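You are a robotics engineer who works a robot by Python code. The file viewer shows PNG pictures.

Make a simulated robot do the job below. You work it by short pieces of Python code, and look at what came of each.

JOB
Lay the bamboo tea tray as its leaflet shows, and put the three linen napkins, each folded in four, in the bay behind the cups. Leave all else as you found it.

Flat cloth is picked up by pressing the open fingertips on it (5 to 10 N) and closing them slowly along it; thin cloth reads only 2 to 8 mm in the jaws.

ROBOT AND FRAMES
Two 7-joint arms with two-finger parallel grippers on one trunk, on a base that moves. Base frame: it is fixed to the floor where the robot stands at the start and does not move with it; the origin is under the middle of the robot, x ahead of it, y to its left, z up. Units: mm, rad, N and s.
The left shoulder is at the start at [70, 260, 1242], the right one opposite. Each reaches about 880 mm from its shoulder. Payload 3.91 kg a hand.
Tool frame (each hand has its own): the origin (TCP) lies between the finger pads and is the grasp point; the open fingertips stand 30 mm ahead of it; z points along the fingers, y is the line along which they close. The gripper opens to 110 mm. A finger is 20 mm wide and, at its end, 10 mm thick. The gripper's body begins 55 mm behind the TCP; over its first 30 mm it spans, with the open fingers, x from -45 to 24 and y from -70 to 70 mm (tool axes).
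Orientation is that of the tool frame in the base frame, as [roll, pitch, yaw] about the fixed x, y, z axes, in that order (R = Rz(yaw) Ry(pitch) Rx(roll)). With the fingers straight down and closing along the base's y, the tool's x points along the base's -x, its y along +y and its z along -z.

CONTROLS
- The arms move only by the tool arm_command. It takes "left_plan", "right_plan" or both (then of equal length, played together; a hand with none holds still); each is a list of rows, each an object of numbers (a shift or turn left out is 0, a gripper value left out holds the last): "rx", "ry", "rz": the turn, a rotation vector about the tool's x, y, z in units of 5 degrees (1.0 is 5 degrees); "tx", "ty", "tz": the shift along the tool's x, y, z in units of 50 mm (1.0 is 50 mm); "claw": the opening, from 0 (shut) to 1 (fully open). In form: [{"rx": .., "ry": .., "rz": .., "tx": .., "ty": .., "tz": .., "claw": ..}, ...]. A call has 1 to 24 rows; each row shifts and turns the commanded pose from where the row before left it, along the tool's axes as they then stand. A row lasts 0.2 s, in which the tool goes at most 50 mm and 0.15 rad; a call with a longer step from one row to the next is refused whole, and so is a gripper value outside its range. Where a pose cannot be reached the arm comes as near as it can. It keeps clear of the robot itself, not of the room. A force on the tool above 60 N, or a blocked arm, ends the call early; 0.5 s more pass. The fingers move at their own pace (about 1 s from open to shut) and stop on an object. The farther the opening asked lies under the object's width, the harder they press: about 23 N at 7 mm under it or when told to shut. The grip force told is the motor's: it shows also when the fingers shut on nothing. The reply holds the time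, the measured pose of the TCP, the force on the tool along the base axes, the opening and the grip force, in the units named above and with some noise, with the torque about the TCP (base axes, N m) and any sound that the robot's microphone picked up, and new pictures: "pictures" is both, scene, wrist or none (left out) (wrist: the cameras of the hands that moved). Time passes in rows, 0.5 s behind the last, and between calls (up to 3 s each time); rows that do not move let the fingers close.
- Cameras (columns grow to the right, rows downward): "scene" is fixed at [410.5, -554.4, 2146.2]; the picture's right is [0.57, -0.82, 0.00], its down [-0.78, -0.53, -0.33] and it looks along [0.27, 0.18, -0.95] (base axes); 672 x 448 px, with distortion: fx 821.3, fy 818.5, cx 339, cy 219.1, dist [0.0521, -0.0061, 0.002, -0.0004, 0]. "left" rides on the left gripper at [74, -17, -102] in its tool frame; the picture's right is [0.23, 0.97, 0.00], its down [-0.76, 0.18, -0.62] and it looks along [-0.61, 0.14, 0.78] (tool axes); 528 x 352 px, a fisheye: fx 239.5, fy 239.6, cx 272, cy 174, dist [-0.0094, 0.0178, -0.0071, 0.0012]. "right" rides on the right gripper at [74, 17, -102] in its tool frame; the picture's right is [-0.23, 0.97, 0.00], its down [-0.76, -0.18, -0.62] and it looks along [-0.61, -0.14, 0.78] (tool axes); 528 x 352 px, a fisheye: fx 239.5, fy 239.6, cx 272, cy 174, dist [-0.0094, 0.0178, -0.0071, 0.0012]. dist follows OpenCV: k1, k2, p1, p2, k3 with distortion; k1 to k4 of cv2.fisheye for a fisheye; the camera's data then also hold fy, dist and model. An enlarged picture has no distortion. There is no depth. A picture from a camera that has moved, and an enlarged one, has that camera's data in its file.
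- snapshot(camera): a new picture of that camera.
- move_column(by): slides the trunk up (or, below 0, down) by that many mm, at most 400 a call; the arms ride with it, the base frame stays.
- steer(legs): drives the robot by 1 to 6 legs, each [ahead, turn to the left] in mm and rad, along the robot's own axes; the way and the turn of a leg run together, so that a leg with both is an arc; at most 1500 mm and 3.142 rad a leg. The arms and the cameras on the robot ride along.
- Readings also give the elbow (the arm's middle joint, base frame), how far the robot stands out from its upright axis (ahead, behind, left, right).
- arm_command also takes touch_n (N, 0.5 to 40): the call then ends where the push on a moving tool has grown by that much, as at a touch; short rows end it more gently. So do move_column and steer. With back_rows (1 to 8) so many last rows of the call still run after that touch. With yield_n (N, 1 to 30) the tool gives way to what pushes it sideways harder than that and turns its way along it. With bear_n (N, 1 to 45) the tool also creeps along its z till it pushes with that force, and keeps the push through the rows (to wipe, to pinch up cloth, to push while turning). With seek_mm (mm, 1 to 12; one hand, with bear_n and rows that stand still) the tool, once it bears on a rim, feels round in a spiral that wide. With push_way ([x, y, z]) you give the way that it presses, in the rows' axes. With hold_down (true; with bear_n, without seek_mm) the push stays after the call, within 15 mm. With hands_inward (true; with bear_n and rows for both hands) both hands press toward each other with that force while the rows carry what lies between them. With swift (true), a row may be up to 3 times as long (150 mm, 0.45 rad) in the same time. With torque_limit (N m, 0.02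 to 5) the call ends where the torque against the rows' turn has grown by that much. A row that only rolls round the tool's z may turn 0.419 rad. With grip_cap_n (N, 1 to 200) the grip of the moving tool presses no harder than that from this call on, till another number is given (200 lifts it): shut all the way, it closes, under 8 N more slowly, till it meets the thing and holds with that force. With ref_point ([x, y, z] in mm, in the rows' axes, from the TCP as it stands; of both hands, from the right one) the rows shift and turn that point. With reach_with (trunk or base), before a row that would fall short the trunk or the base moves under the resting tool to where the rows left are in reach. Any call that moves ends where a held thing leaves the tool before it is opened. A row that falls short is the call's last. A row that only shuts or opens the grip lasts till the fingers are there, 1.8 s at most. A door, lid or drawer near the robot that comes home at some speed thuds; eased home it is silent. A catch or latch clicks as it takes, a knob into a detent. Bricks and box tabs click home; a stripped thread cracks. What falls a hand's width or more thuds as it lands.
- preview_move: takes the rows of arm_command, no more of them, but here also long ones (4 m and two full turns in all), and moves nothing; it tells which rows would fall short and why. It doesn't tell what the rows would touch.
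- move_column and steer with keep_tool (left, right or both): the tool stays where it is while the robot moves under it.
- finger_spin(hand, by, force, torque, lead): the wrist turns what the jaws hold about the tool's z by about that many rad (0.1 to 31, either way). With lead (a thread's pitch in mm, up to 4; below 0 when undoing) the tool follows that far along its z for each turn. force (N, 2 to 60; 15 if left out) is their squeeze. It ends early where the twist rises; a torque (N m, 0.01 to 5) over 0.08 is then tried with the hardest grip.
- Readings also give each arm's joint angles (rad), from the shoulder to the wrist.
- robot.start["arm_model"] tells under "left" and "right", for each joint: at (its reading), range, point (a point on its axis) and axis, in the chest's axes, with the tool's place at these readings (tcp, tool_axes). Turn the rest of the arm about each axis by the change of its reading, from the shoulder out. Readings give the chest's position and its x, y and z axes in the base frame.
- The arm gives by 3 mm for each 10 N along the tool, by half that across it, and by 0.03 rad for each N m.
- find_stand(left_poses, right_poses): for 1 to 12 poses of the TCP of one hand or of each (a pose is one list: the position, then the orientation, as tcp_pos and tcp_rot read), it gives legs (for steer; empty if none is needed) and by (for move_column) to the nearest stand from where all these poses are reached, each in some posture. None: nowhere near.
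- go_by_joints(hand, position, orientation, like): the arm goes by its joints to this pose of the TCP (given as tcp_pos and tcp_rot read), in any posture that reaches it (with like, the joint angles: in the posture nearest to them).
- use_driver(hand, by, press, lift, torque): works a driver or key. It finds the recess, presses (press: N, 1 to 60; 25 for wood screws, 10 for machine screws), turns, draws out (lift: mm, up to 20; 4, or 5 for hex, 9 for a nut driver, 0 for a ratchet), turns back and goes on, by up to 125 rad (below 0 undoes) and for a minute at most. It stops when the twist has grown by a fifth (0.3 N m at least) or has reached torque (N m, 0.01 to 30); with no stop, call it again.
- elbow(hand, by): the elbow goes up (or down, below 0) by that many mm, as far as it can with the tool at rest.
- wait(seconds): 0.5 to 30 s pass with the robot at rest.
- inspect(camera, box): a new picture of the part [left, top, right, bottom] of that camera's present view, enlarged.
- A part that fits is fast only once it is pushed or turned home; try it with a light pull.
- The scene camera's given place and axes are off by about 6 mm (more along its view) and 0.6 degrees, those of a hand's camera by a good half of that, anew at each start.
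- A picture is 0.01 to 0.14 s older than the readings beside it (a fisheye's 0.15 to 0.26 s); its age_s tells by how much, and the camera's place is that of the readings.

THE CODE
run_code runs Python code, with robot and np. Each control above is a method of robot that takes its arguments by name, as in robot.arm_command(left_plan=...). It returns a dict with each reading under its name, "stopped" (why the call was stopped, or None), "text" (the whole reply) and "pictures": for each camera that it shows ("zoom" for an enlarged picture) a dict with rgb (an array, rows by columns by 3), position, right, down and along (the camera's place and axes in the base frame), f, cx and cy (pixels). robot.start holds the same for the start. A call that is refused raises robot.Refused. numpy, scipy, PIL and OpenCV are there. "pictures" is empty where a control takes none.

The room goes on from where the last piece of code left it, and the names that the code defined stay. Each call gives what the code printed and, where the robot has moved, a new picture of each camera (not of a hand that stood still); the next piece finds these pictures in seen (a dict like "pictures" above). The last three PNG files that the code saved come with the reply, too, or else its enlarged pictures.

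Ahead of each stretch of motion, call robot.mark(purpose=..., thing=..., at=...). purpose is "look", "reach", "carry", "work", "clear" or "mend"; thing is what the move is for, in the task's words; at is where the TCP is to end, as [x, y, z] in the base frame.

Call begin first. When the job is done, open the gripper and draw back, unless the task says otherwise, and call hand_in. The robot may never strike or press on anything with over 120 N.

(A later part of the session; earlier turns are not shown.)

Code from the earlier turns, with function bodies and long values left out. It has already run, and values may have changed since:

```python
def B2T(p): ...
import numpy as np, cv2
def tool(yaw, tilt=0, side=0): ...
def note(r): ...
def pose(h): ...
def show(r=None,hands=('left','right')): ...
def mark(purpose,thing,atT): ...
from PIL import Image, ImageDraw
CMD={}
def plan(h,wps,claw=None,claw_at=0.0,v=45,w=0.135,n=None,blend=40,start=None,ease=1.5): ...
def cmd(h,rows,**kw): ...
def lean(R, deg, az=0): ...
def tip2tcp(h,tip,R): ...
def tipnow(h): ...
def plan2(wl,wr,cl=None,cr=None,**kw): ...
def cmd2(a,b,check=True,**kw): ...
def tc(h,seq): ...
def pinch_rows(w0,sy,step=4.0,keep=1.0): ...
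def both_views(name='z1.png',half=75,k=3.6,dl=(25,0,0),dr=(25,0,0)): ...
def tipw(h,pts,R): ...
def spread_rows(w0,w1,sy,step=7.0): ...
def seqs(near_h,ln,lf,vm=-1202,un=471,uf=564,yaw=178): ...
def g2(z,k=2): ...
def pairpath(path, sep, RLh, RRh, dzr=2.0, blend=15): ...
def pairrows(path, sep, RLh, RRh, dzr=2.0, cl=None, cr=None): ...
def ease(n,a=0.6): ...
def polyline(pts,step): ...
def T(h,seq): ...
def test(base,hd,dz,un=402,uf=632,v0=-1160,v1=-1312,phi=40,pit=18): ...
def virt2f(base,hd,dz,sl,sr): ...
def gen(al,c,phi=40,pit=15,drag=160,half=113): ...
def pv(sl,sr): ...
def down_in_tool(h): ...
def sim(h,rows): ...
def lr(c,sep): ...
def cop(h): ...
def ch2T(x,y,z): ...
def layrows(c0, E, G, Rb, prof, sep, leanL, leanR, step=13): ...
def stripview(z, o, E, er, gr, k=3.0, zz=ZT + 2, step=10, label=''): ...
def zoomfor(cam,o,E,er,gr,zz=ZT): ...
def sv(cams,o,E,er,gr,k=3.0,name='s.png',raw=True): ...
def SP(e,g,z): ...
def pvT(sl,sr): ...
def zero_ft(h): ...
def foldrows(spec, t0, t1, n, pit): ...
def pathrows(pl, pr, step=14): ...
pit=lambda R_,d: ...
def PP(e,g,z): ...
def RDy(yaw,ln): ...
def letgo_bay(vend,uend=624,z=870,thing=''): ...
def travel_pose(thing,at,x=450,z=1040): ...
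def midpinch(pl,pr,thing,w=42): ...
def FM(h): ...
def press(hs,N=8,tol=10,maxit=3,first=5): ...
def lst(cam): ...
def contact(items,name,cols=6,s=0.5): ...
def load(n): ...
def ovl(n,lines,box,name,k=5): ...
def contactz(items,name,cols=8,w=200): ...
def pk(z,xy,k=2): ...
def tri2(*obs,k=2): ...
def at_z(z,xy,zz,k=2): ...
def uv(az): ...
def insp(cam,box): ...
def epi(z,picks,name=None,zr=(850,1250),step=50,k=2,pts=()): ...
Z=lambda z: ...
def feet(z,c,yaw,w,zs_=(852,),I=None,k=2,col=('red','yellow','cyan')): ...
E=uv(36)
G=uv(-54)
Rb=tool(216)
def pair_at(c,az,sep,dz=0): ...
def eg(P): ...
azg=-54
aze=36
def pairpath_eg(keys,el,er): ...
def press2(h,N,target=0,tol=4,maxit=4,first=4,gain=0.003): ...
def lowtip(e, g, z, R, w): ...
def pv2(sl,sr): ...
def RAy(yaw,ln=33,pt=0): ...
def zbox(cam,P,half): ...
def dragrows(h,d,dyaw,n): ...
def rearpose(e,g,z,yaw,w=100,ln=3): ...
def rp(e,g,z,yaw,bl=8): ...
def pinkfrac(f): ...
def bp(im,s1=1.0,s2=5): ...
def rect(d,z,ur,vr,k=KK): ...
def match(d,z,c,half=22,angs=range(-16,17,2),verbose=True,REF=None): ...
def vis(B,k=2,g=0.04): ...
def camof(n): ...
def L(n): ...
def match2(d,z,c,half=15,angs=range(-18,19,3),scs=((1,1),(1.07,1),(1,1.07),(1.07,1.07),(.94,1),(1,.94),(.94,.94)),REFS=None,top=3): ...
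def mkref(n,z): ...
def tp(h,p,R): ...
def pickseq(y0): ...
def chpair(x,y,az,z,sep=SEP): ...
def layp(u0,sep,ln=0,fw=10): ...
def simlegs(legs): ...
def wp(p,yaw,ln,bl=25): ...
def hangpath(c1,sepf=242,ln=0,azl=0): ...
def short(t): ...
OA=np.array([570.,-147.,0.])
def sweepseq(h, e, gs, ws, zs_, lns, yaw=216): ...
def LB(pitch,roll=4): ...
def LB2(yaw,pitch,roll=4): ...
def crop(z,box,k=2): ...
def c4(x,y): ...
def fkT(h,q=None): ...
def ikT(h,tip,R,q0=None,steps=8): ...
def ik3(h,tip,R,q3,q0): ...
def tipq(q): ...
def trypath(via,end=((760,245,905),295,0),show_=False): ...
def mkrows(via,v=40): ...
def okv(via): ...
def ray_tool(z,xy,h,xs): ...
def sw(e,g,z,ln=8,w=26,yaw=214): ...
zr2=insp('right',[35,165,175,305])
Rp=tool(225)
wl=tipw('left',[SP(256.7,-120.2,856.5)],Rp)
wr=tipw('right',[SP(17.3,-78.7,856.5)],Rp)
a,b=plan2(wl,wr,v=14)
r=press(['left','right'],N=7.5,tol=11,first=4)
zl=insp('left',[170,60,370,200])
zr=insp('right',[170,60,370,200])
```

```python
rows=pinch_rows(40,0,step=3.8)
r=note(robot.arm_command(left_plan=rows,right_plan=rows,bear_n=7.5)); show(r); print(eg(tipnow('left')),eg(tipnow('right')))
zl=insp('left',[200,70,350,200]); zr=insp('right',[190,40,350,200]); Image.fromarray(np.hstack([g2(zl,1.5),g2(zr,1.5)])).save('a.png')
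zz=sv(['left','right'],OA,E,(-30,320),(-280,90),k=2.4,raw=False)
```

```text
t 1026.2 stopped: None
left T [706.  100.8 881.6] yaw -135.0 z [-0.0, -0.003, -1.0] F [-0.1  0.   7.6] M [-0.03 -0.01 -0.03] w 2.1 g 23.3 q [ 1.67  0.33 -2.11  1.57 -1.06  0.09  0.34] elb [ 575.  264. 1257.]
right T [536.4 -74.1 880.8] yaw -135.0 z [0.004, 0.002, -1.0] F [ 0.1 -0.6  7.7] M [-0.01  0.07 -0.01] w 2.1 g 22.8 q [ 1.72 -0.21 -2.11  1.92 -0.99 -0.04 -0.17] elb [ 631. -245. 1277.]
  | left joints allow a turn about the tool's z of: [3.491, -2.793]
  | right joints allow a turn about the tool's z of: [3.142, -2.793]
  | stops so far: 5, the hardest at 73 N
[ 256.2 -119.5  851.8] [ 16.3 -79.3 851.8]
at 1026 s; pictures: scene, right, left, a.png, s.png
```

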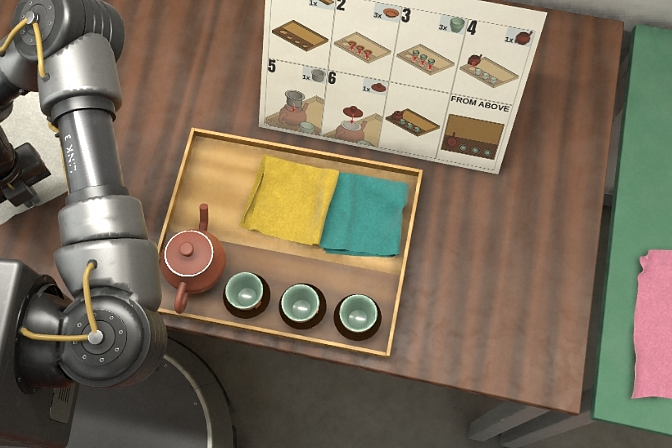

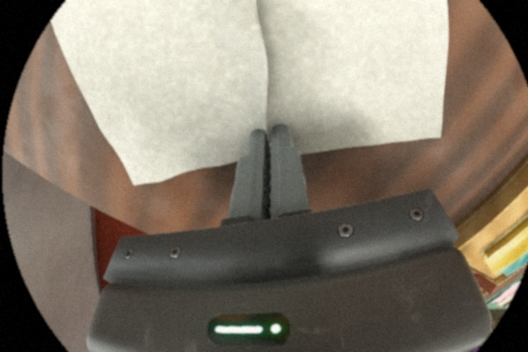

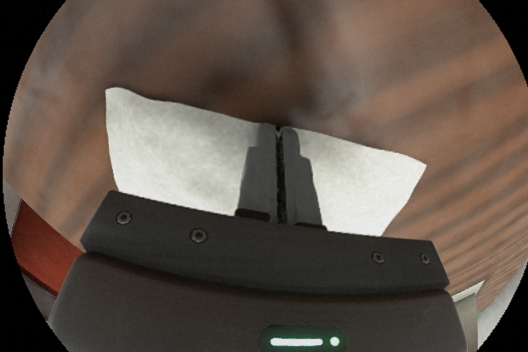

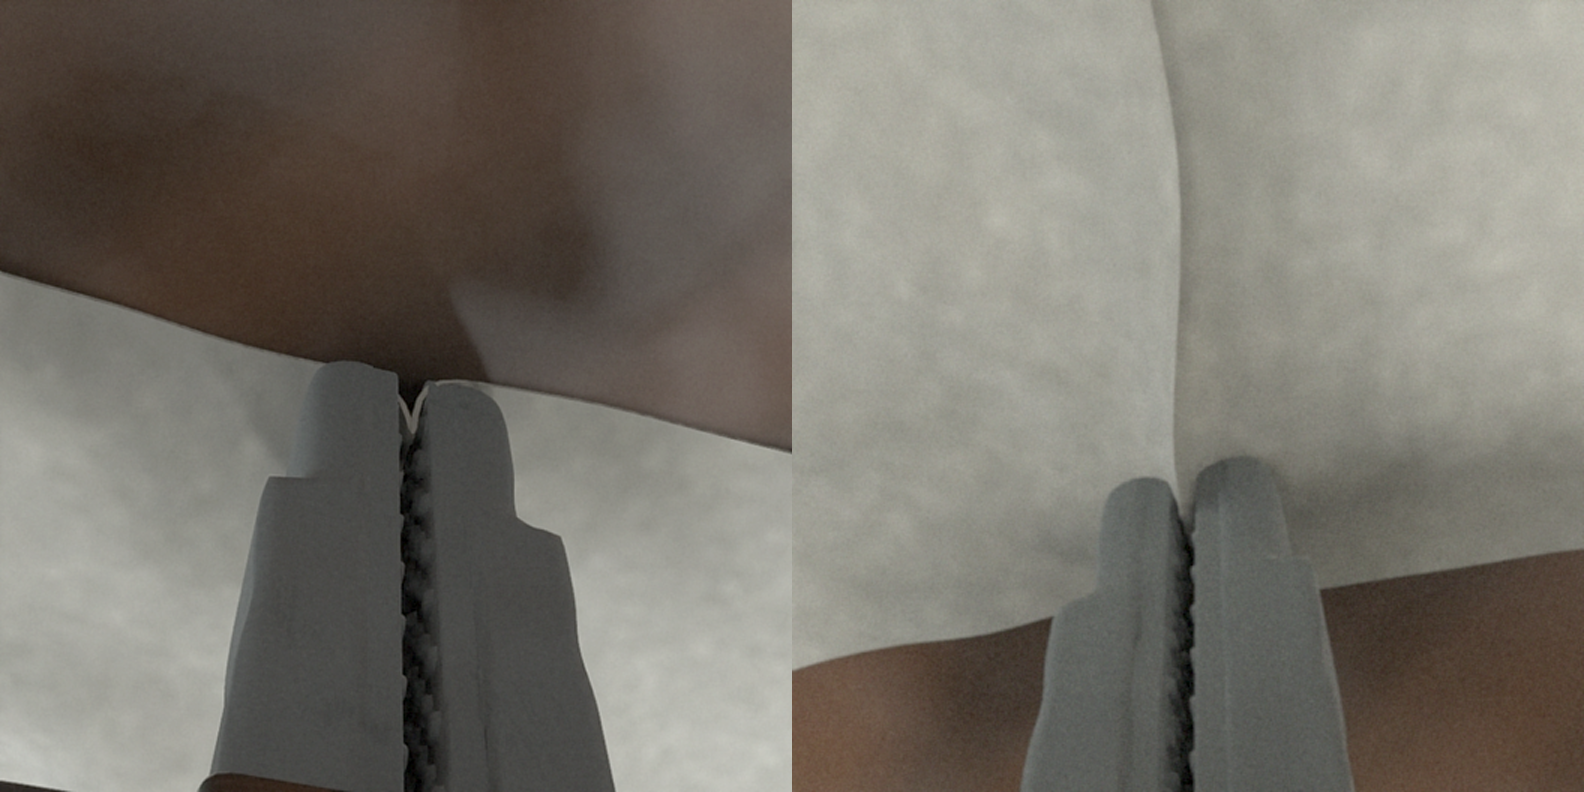

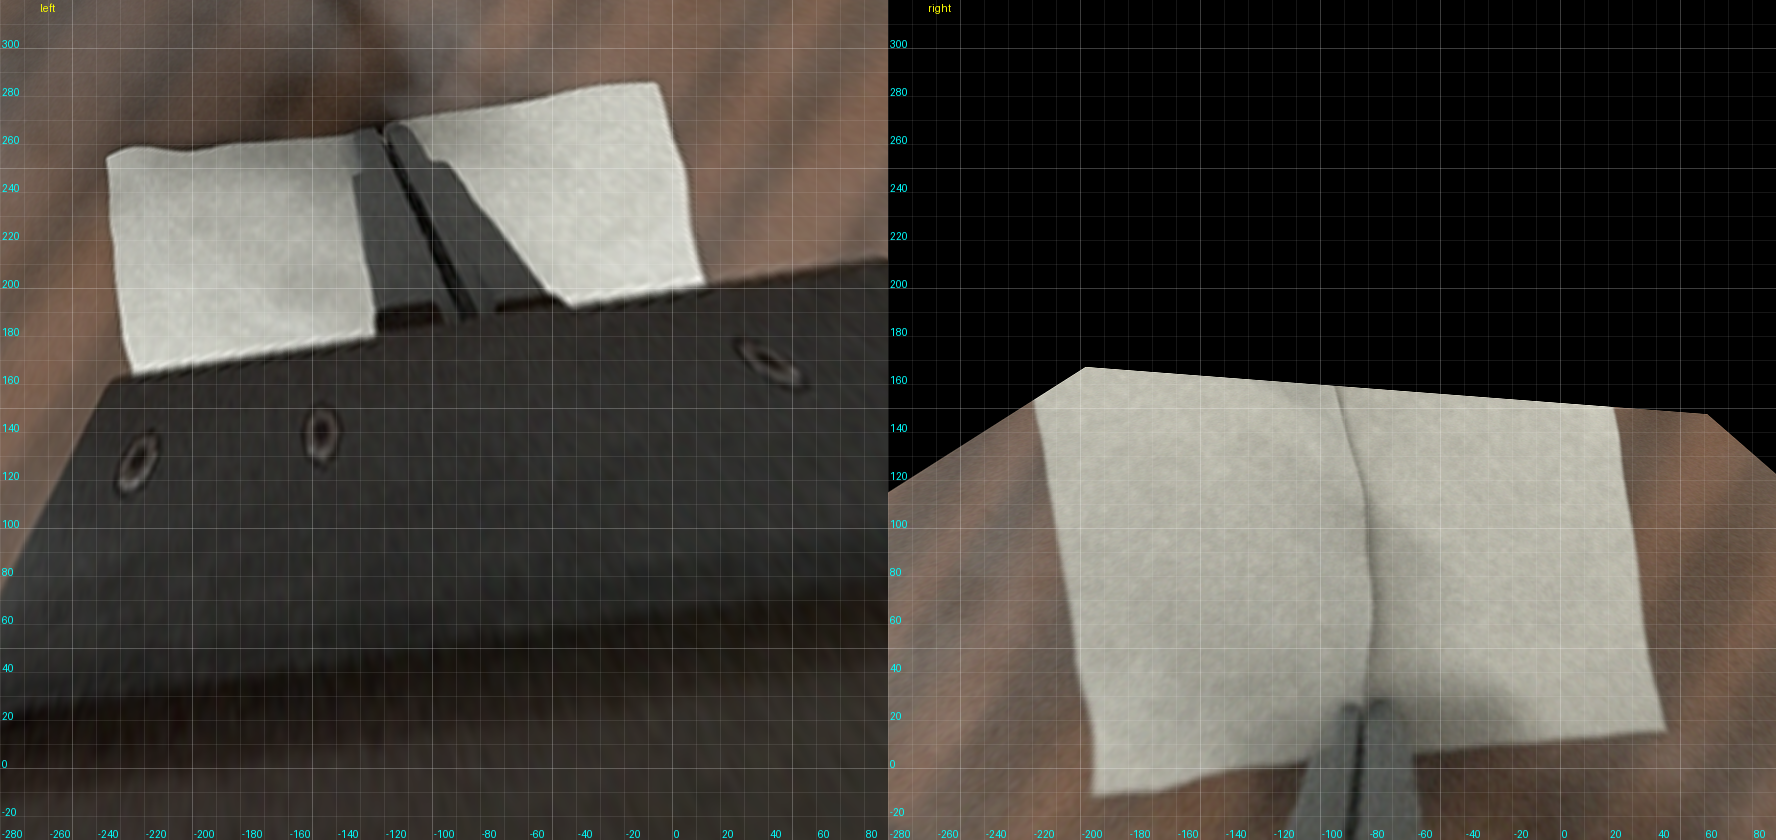

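```python
tl=tipnow('left'); tr=tipnow('right'); sep0=float(np.linalg.norm(tl-tr)); c0=(tl+tr)/2; az0=np.degrees(np.arctan2(*(tl-tr)[[1,0]])); print(sep0,az0)
sep=sep0+2
c1=SP(10+sep/2,-168,996)
keys=[(np.r_[c0[:2],900],az0,sep0+1),(np.r_[c0[:2],962],az0-0.5,sep),(np.r_[(0.7*c0+0.3*c1)[:2],998],az0-3.5,sep),(c1,36,sep)]
pl=[(tl,pose('left')[1])]; pr=[(tr,pose('right')[1])]
for c_,az,s_ in keys:
    l_,r_=pair_at(c_,az,s_); pl.append((l_,tool(180+az))); pr.append((r_,lean(tool(180+az),0 if c_[2]<990 else 4,azg+180)))
a,b=pathrows(pl,pr,step=16); print(len(a))
mark('work','white napkin',tip2tcp('right',SP(10,0,866),lean(Rb,27,azg+180))); r=cmd2(a+[{}],b+[{}])
zl=insp('left',[170,0,380,200]); zr=insp('right',[150,0,400,200]); Image.fromarray(np.hstack([g2(zl,1.5),g2(zr,1.5)])).save('a.png')
```

```text
243.2180035300953 45.519994910862195
14
t 1029.7 stopped: None
left T [ 676.5  139.2 1022.6] yaw -144.0 z [-0.003, 0.0, -1.0] F [ 0.2  0.1 -0.7] M [-0.04  0.02 -0.01] w 2.0 g 23.8 q [ 1.96  0.49 -2.03  1.82 -1.23  0.26  0.24] elb [ 530.  316. 1355.]
right T [ 481.7   -7.9 1022.7] yaw -143.8 z [-0.043, 0.055, -0.998] F [ 0.5  0.3 -0.3] M [-0.04  0.07  0.  ] w 2.1 g 23.1 q [ 1.99 -0.28 -1.77  1.96 -1.06  0.24  0.19] elb [ 593. -221. 1376.]
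  | left joints allow a turn about the tool's z of: [3.316, -2.793]
  | right joints allow a turn about the tool's z of: [2.793, -2.793]
  | stops so far: 5, the hardest at 73 N
at 1030 s; pictures: scene, right, left, a.png
```

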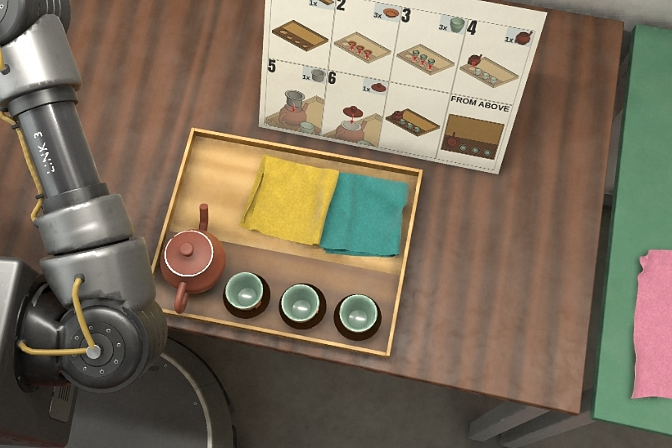

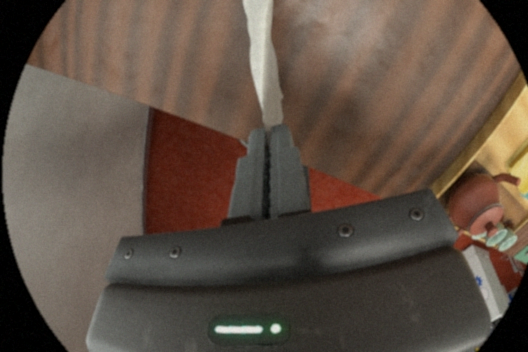

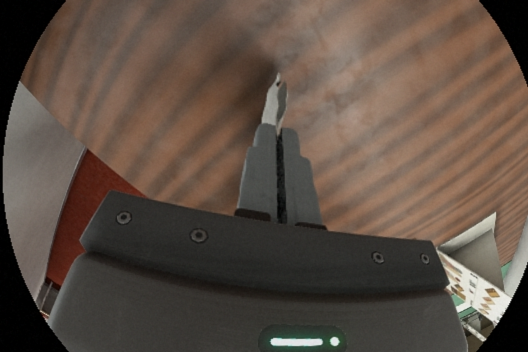

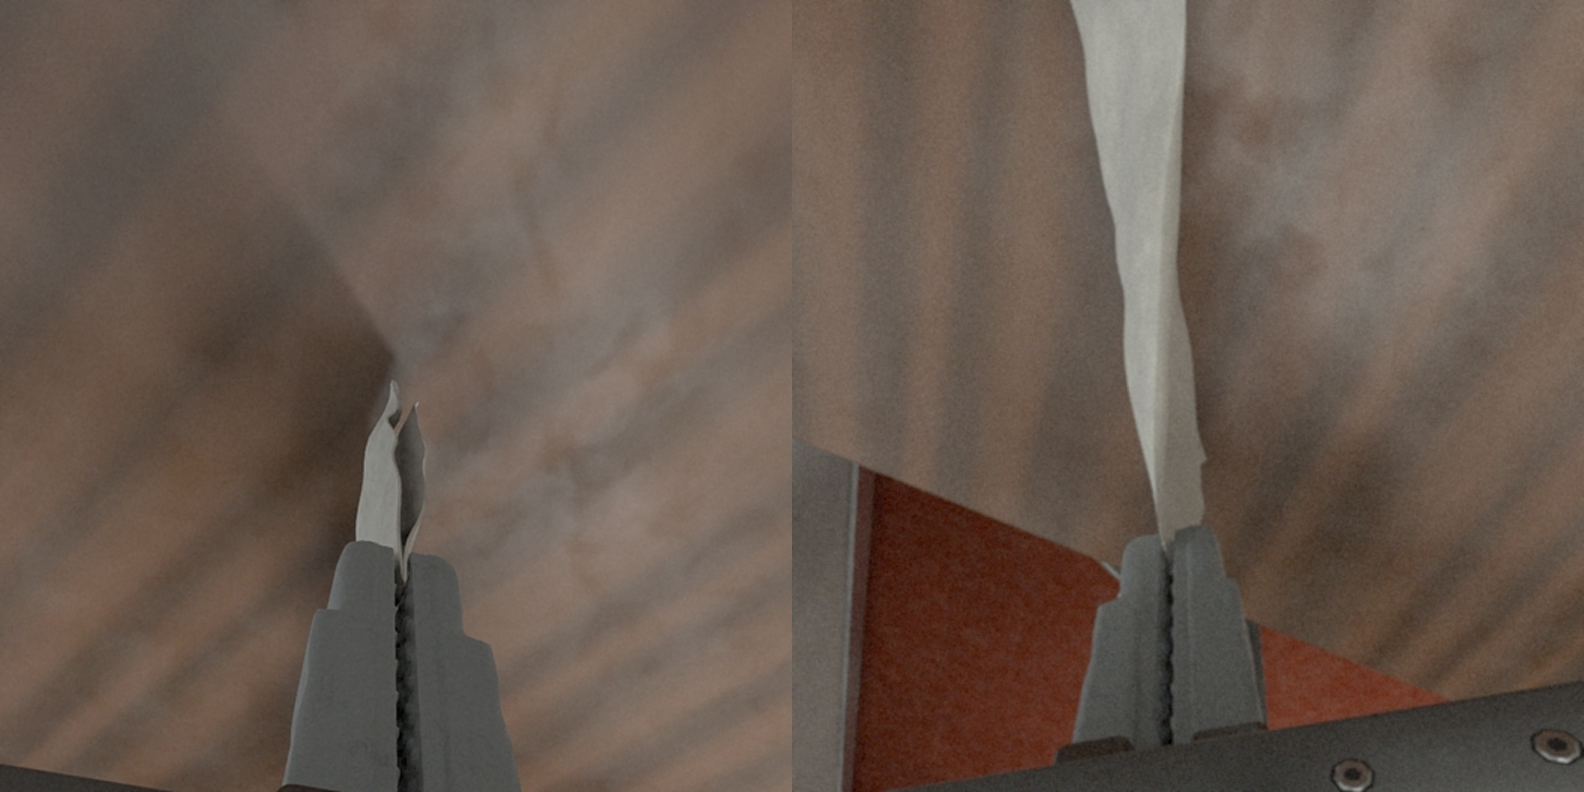

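```python
c0=SP(10+sep/2,-168,0)
tl=tipnow('left'); tr=tipnow('right'); print(eg(tl),eg(tr))
prof=[(0,tl[2],tr[2],0.12),(4,976,976,0.12),(42,949,949,0.2),(132,881,881,0.7),(168,863,865,1)]
a,b=layrows(c0,E,G,Rb,prof,sep,10,33); print(len(a))
r=cmd2(a+[{}],b+[{}]); print(eg(tipnow('left')),eg(tipnow('right')))
zz=sv(['left','right','scene'],OA,E,(-30,300),(-160,40),k=2.5,raw=False)
```

```text
[ 254.9 -168.   992.8] [  10.7 -167.1  993.8]
17
t 1035.2 stopped: None
left T [778.7   0.2 892.3] yaw -143.6 z [-0.098, 0.141, -0.985] F [-0.2  0.4 -0.5] M [-0.07 -0.04 -0.02] w 2.0 g 22.8 q [ 1.62 -0.21 -2.29  0.82 -1.22  0.52  0.  ] elb [ 597.   67. 1236.]
right T [ 587.1 -155.2  888.4] yaw -144.2 z [-0.318, 0.441, -0.839] F [ 0.4  0.2 -0.3] M [-0.02  0.07  0.03] w 2.1 g 23.0 q [ 1.57  0.43 -2.06  1.94 -0.64  0.16 -0.61] elb [ 651. -482. 1223.]
  | left joints allow a turn about the tool's z of: [3.142, -3.142]
  | right joints allow a turn about the tool's z of: [3.665, -2.443]
  | stops so far: 5, the hardest at 73 N
[256.   -0.6 862.9] [  9.6  -0.2 864.2]
at 1035 s; pictures: scene, right, left, s.png
```

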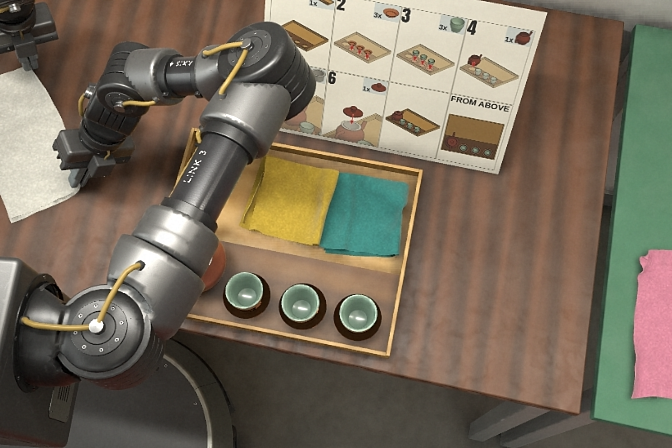

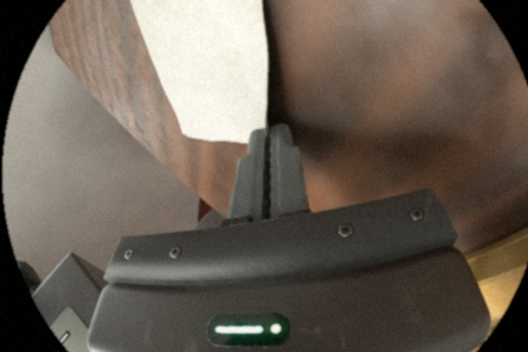

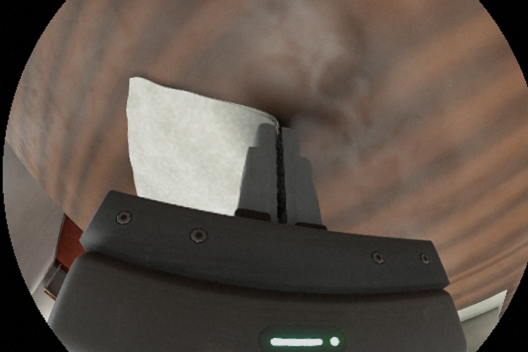

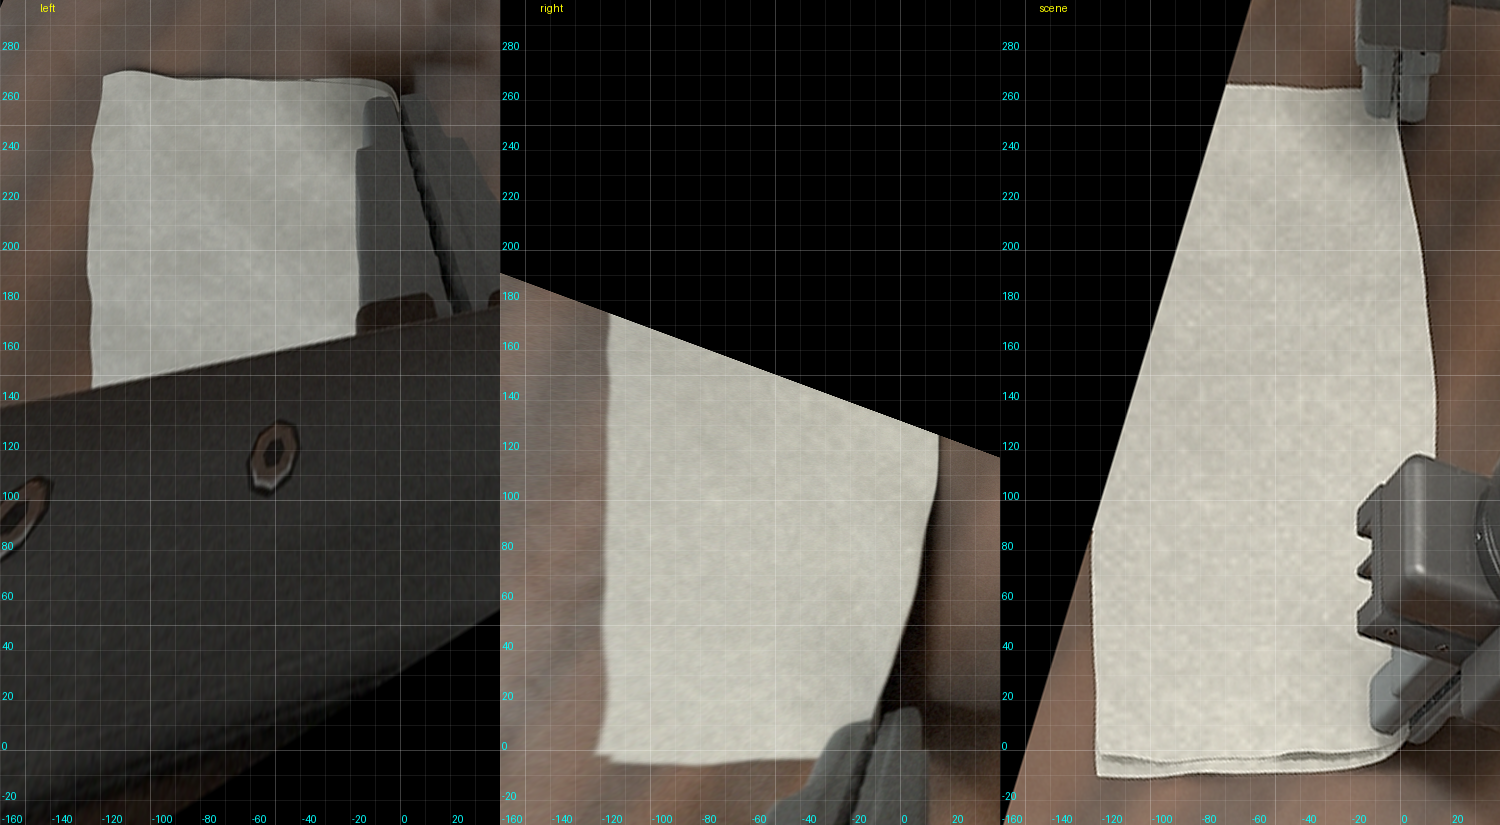

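```python
tl=tipnow('left'); Rl_=pose('left')[1]; tr=tipnow('right')
mark('clear','white napkin',tip2tcp('left',tl+Z(35)+12*G,Rl_))
rows=[dict(claw=12/110,ty=0.04),dict(claw=24/110,ty=0.06),dict(ty=0.1,tz=-0.16),dict(ty=0.08,tz=-0.36)]
r=note(robot.arm_command(left_plan=rows)); CMD.pop('left',None)
RB=tool(306); RBt=lean(RB,1.7,aze)
wl=[(tip2tcp('left',SP(228,-35,915),tool(228)),tool(228),30),(tip2tcp('left',SP(118,-110,912),tool(275)),tool(275),50),(tip2tcp('left',SP(12,-109,878),RBt),RBt)]
rows=plan('left',wl,claw=48,v=35); t=robot.preview_move(left_plan=rows)['text']; print(len(rows),t[:200])
if 'every row' in t:
    mark('reach','white napkin',tip2tcp('left',SP(11,-111,852),RBt)); r=cmd('left',rows); show(r); zero_ft('left')
    zz=sv(['left','scene'],OA,E,(-35,65),(-150,-50),k=7,raw=True)
```

```text
14 every row is in reach
t 1039.9 stopped: None
left T [513.6 -50.7 908.7] yaw -54.0 z [0.027, 0.017, -0.999] F [ 0.1  0.2 -0.6] M [-0.04  0.01 -0.03] w 48.0 g 0.1 q [ 1.65  0.   -1.94  2.21 -1.25 -0.16  2.68] elb [ 600.  141. 1259.]
right T [ 587.2 -155.7  888.7] yaw -144.2 z [-0.317, 0.44, -0.84] F [ 0.3 -0.1 -0.3] M [0.01 0.06 0.  ] w 2.1 g 23.3 q [ 1.57  0.43 -2.06  1.94 -0.65  0.16 -0.61] elb [ 651. -482. 1223.]
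  | left joints allow a turn about the tool's z of: [5.585, -0.349]
  | stops so far: 5, the hardest at 73 N
at 1040 s; pictures: scene, left, s.png, raw.png
```

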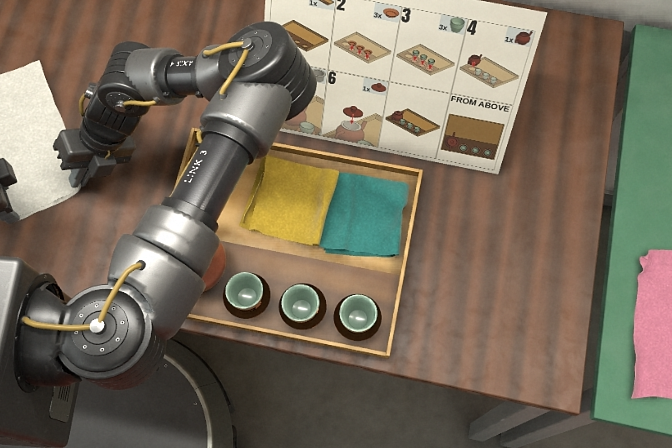

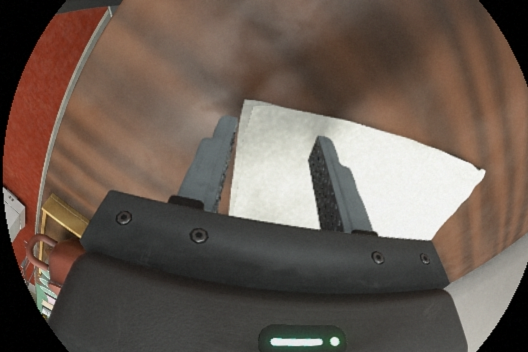

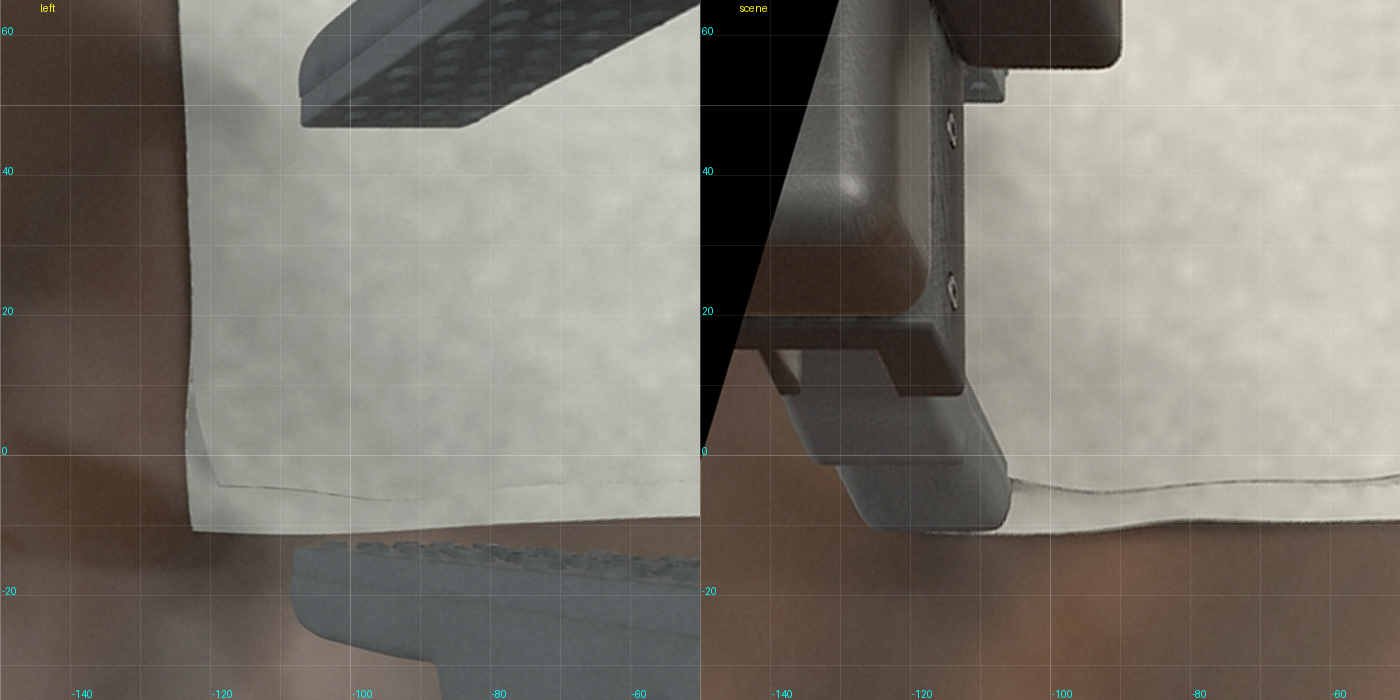

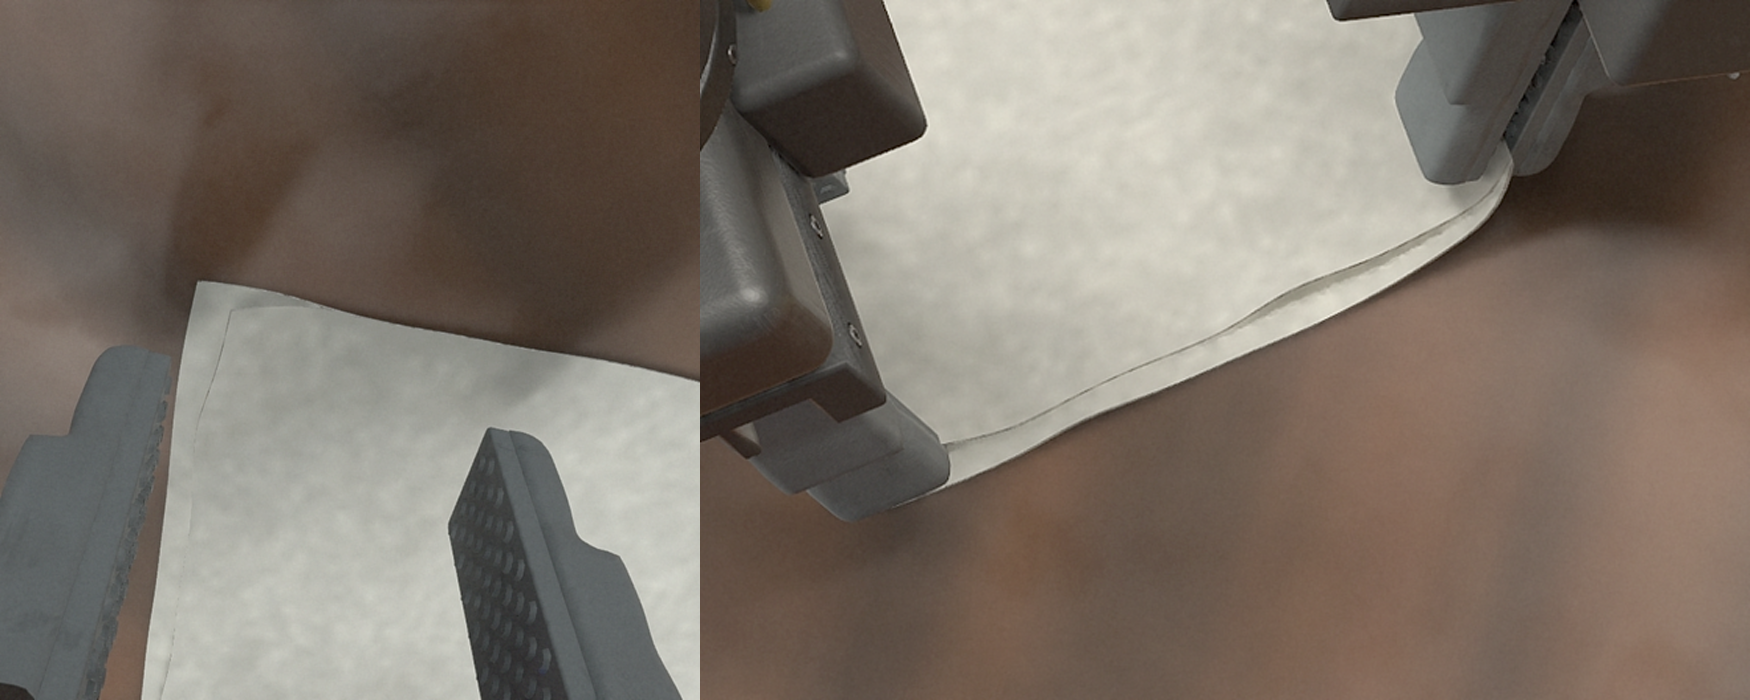

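```python
wl=tipw('left',[SP(7.5,-111.5,868),SP(7,-112,857)],RBt)
r=cmd('left',plan('left',wl,v=12,blend=6)); zero_ft('left')
mark('work','white napkin',tip2tcp('left',SP(30,-112,852),RBt))
r=press2('left',8,target=-4,tol=9,first=4,maxit=3,gain=0.003); print(eg(tipnow('left')),np.degrees(B2T(pose('left')[1][:,2])@E))
zl=insp('left',[200,70,350,200]); Image.fromarray(g2(zl,1.5)).save('a.png')
```

```text
-16.7 12.9 | 23.9 7.2 | 6.7 9.2 | -3.1 9.5 | 
[   6.9 -112.2  851.5] 1.6952761818220878
at 1044 s; pictures: scene, left, a.png
```

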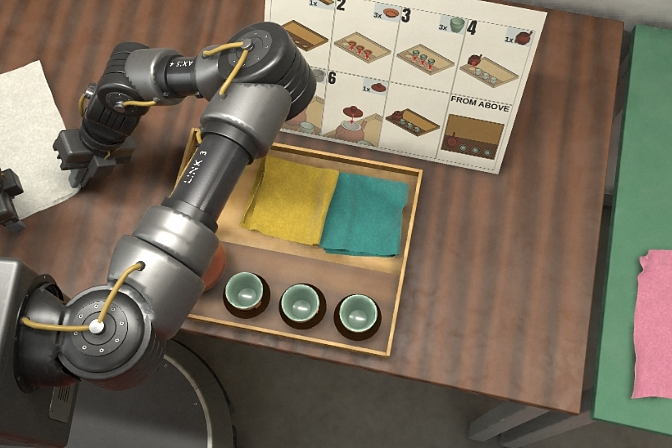

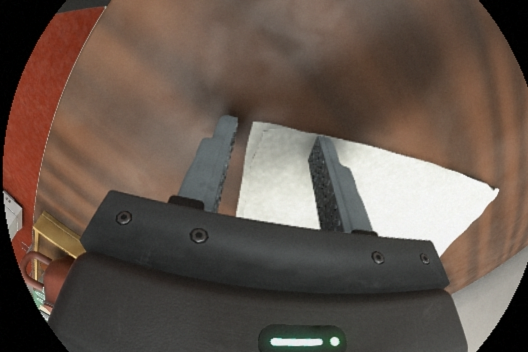

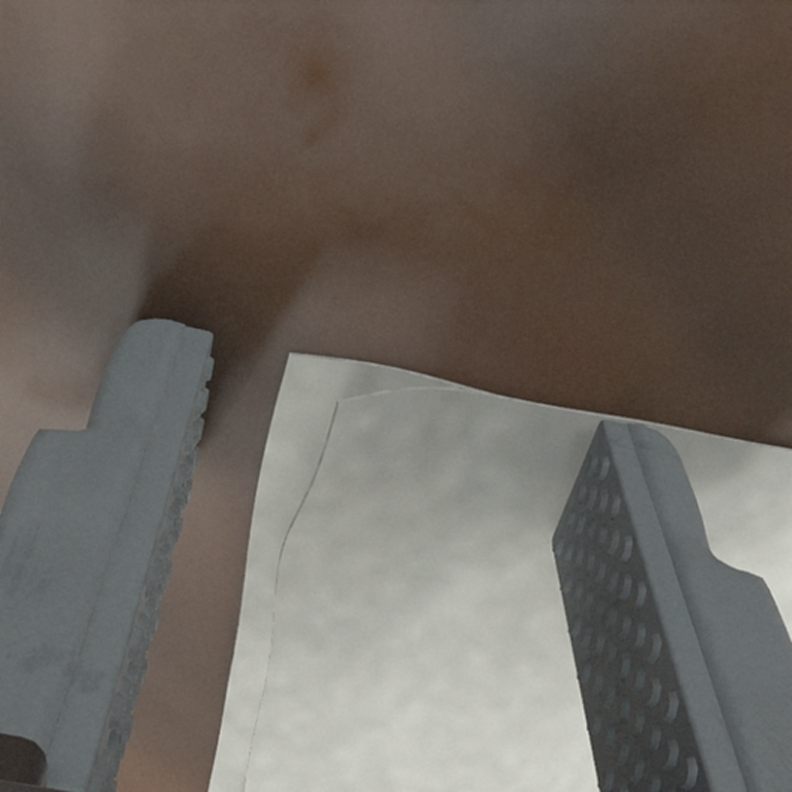

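```python
t0_=np.degrees(B2T(pose('left')[1][:,2])@E); hgt=np.sin(np.radians(t0_-0.1))*53
ws=[43,38,33,28,23.5]; w=48; rows=[]; tp_=t0_
for x in ws:
    tl_=np.degrees(np.arcsin(hgt/(x+5)))+0.2
    rows.append(dict(ty=(w-x)/2/50,claw=x/110,rx=float(-(tl_-tp_)/5))); w=x; tp_=tl_
print(hgt,tp_)
r=note(robot.arm_command(left_plan=rows+[{}],bear_n=8,ref_point=[0,0,30])); show(r,['left']); print(cop('left'),eg(tipnow('left')),np.degrees(B2T(pose('left')[1][:,2])@E))
zl=insp('left',[210,80,340,190]); Image.fromarray(g2(zl,2)).save('a.png')
```

```text
1.4754789034195115 3.1675973256455605
t 1045.8 stopped: None
left T [516.1 -46.3 881.3] yaw -54.3 z [0.044, 0.029, -0.999] F [-1.8 -3.1  7.6] M [-0.1   0.03 -0.02] w 22.1 g 1.0 q [ 1.59 -0.   -1.99  2.16 -1.25 -0.24  2.64] elb [ 601.  141. 1234.]
  | left joints allow a turn about the tool's z of: [5.585, -0.349]
  | stops so far: 5, the hardest at 73 N
(3.1, 8.4) [  17.7 -112.2  851.5] 3.011270330193428
at 1046 s; pictures: scene, left, a.png
```

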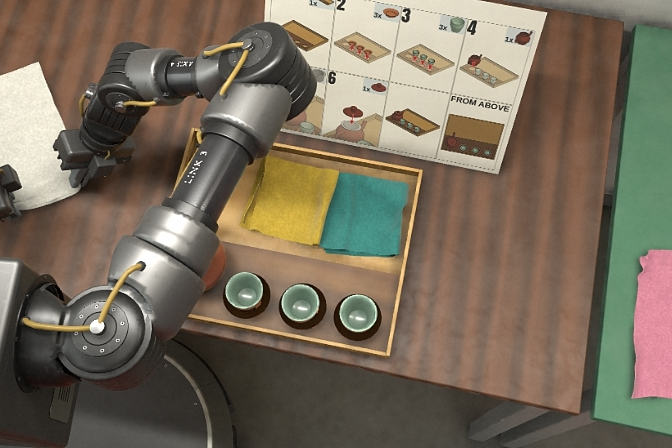

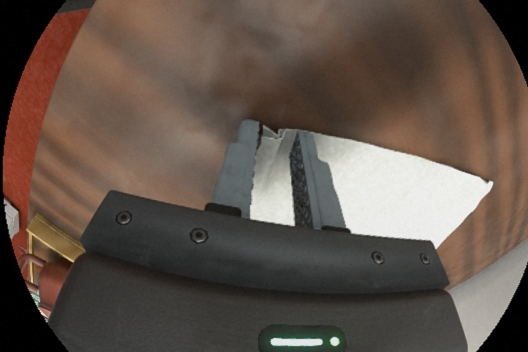

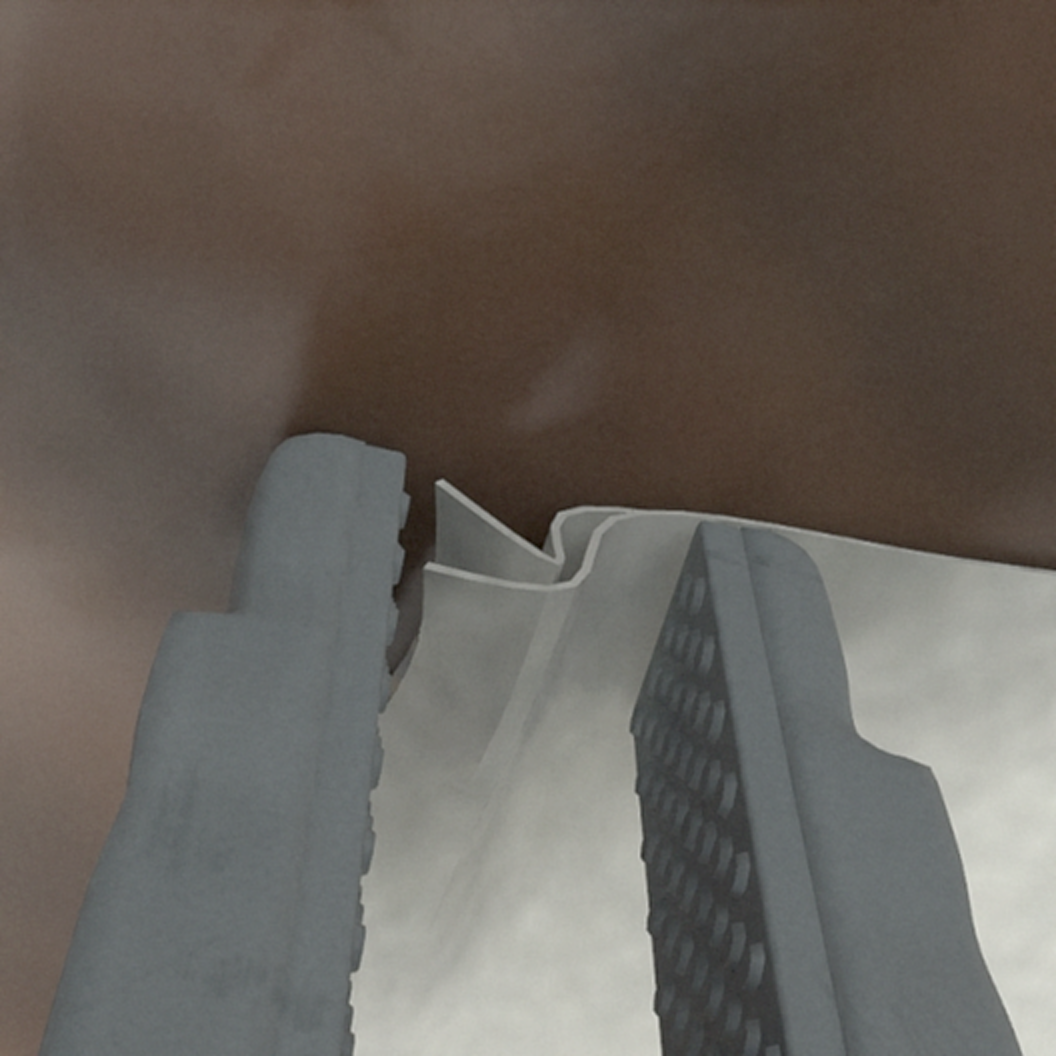

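```python
rows=[dict(rx=-0.12),dict(ty=2.5/50,claw=17.5/110,rx=-0.14),dict(ty=2.5/50,claw=13/110,rx=-0.14),dict(ty=2/50,claw=9/110),dict(ty=2/50,claw=0),{},{}]
r=note(robot.arm_command(left_plan=rows,bear_n=7.5,ref_point=[0,0,30])); show(r,['left']); print(cop('left'),eg(tipnow('left')),np.degrees(B2T(pose('left')[1][:,2])@E))
zl=insp('left',[210,80,340,190]); Image.fromarray(g2(zl,2)).save('a.png')
zs=zbox('scene',SP(15,-90,858),25); Image.fromarray(g2(zs,1.4)).save('b.png')
zz=sv(['left','right','scene'],OA,E,(-30,300),(-160,40),k=2.5,raw=False)
```

```text
t 1047.5 stopped: None
left T [523.  -41.4 881.5] yaw -54.1 z [0.072, 0.055, -0.996] F [-0.9 -1.5  4.6] M [-0.02 -0.   -0.01] w 8.0 g 22.3 q [ 1.6  -0.02 -2.    2.16 -1.27 -0.25  2.66] elb [ 602.  136. 1237.]
  | left joints allow a turn about the tool's z of: [5.585, -0.349]
  | stops so far: 5, the hardest at 73 N
(9.7, 5.3) [  27.3 -112.2  851.8] 5.1836474285225735
at 1048 s; pictures: scene, left, a.png, b.png, s.png
```

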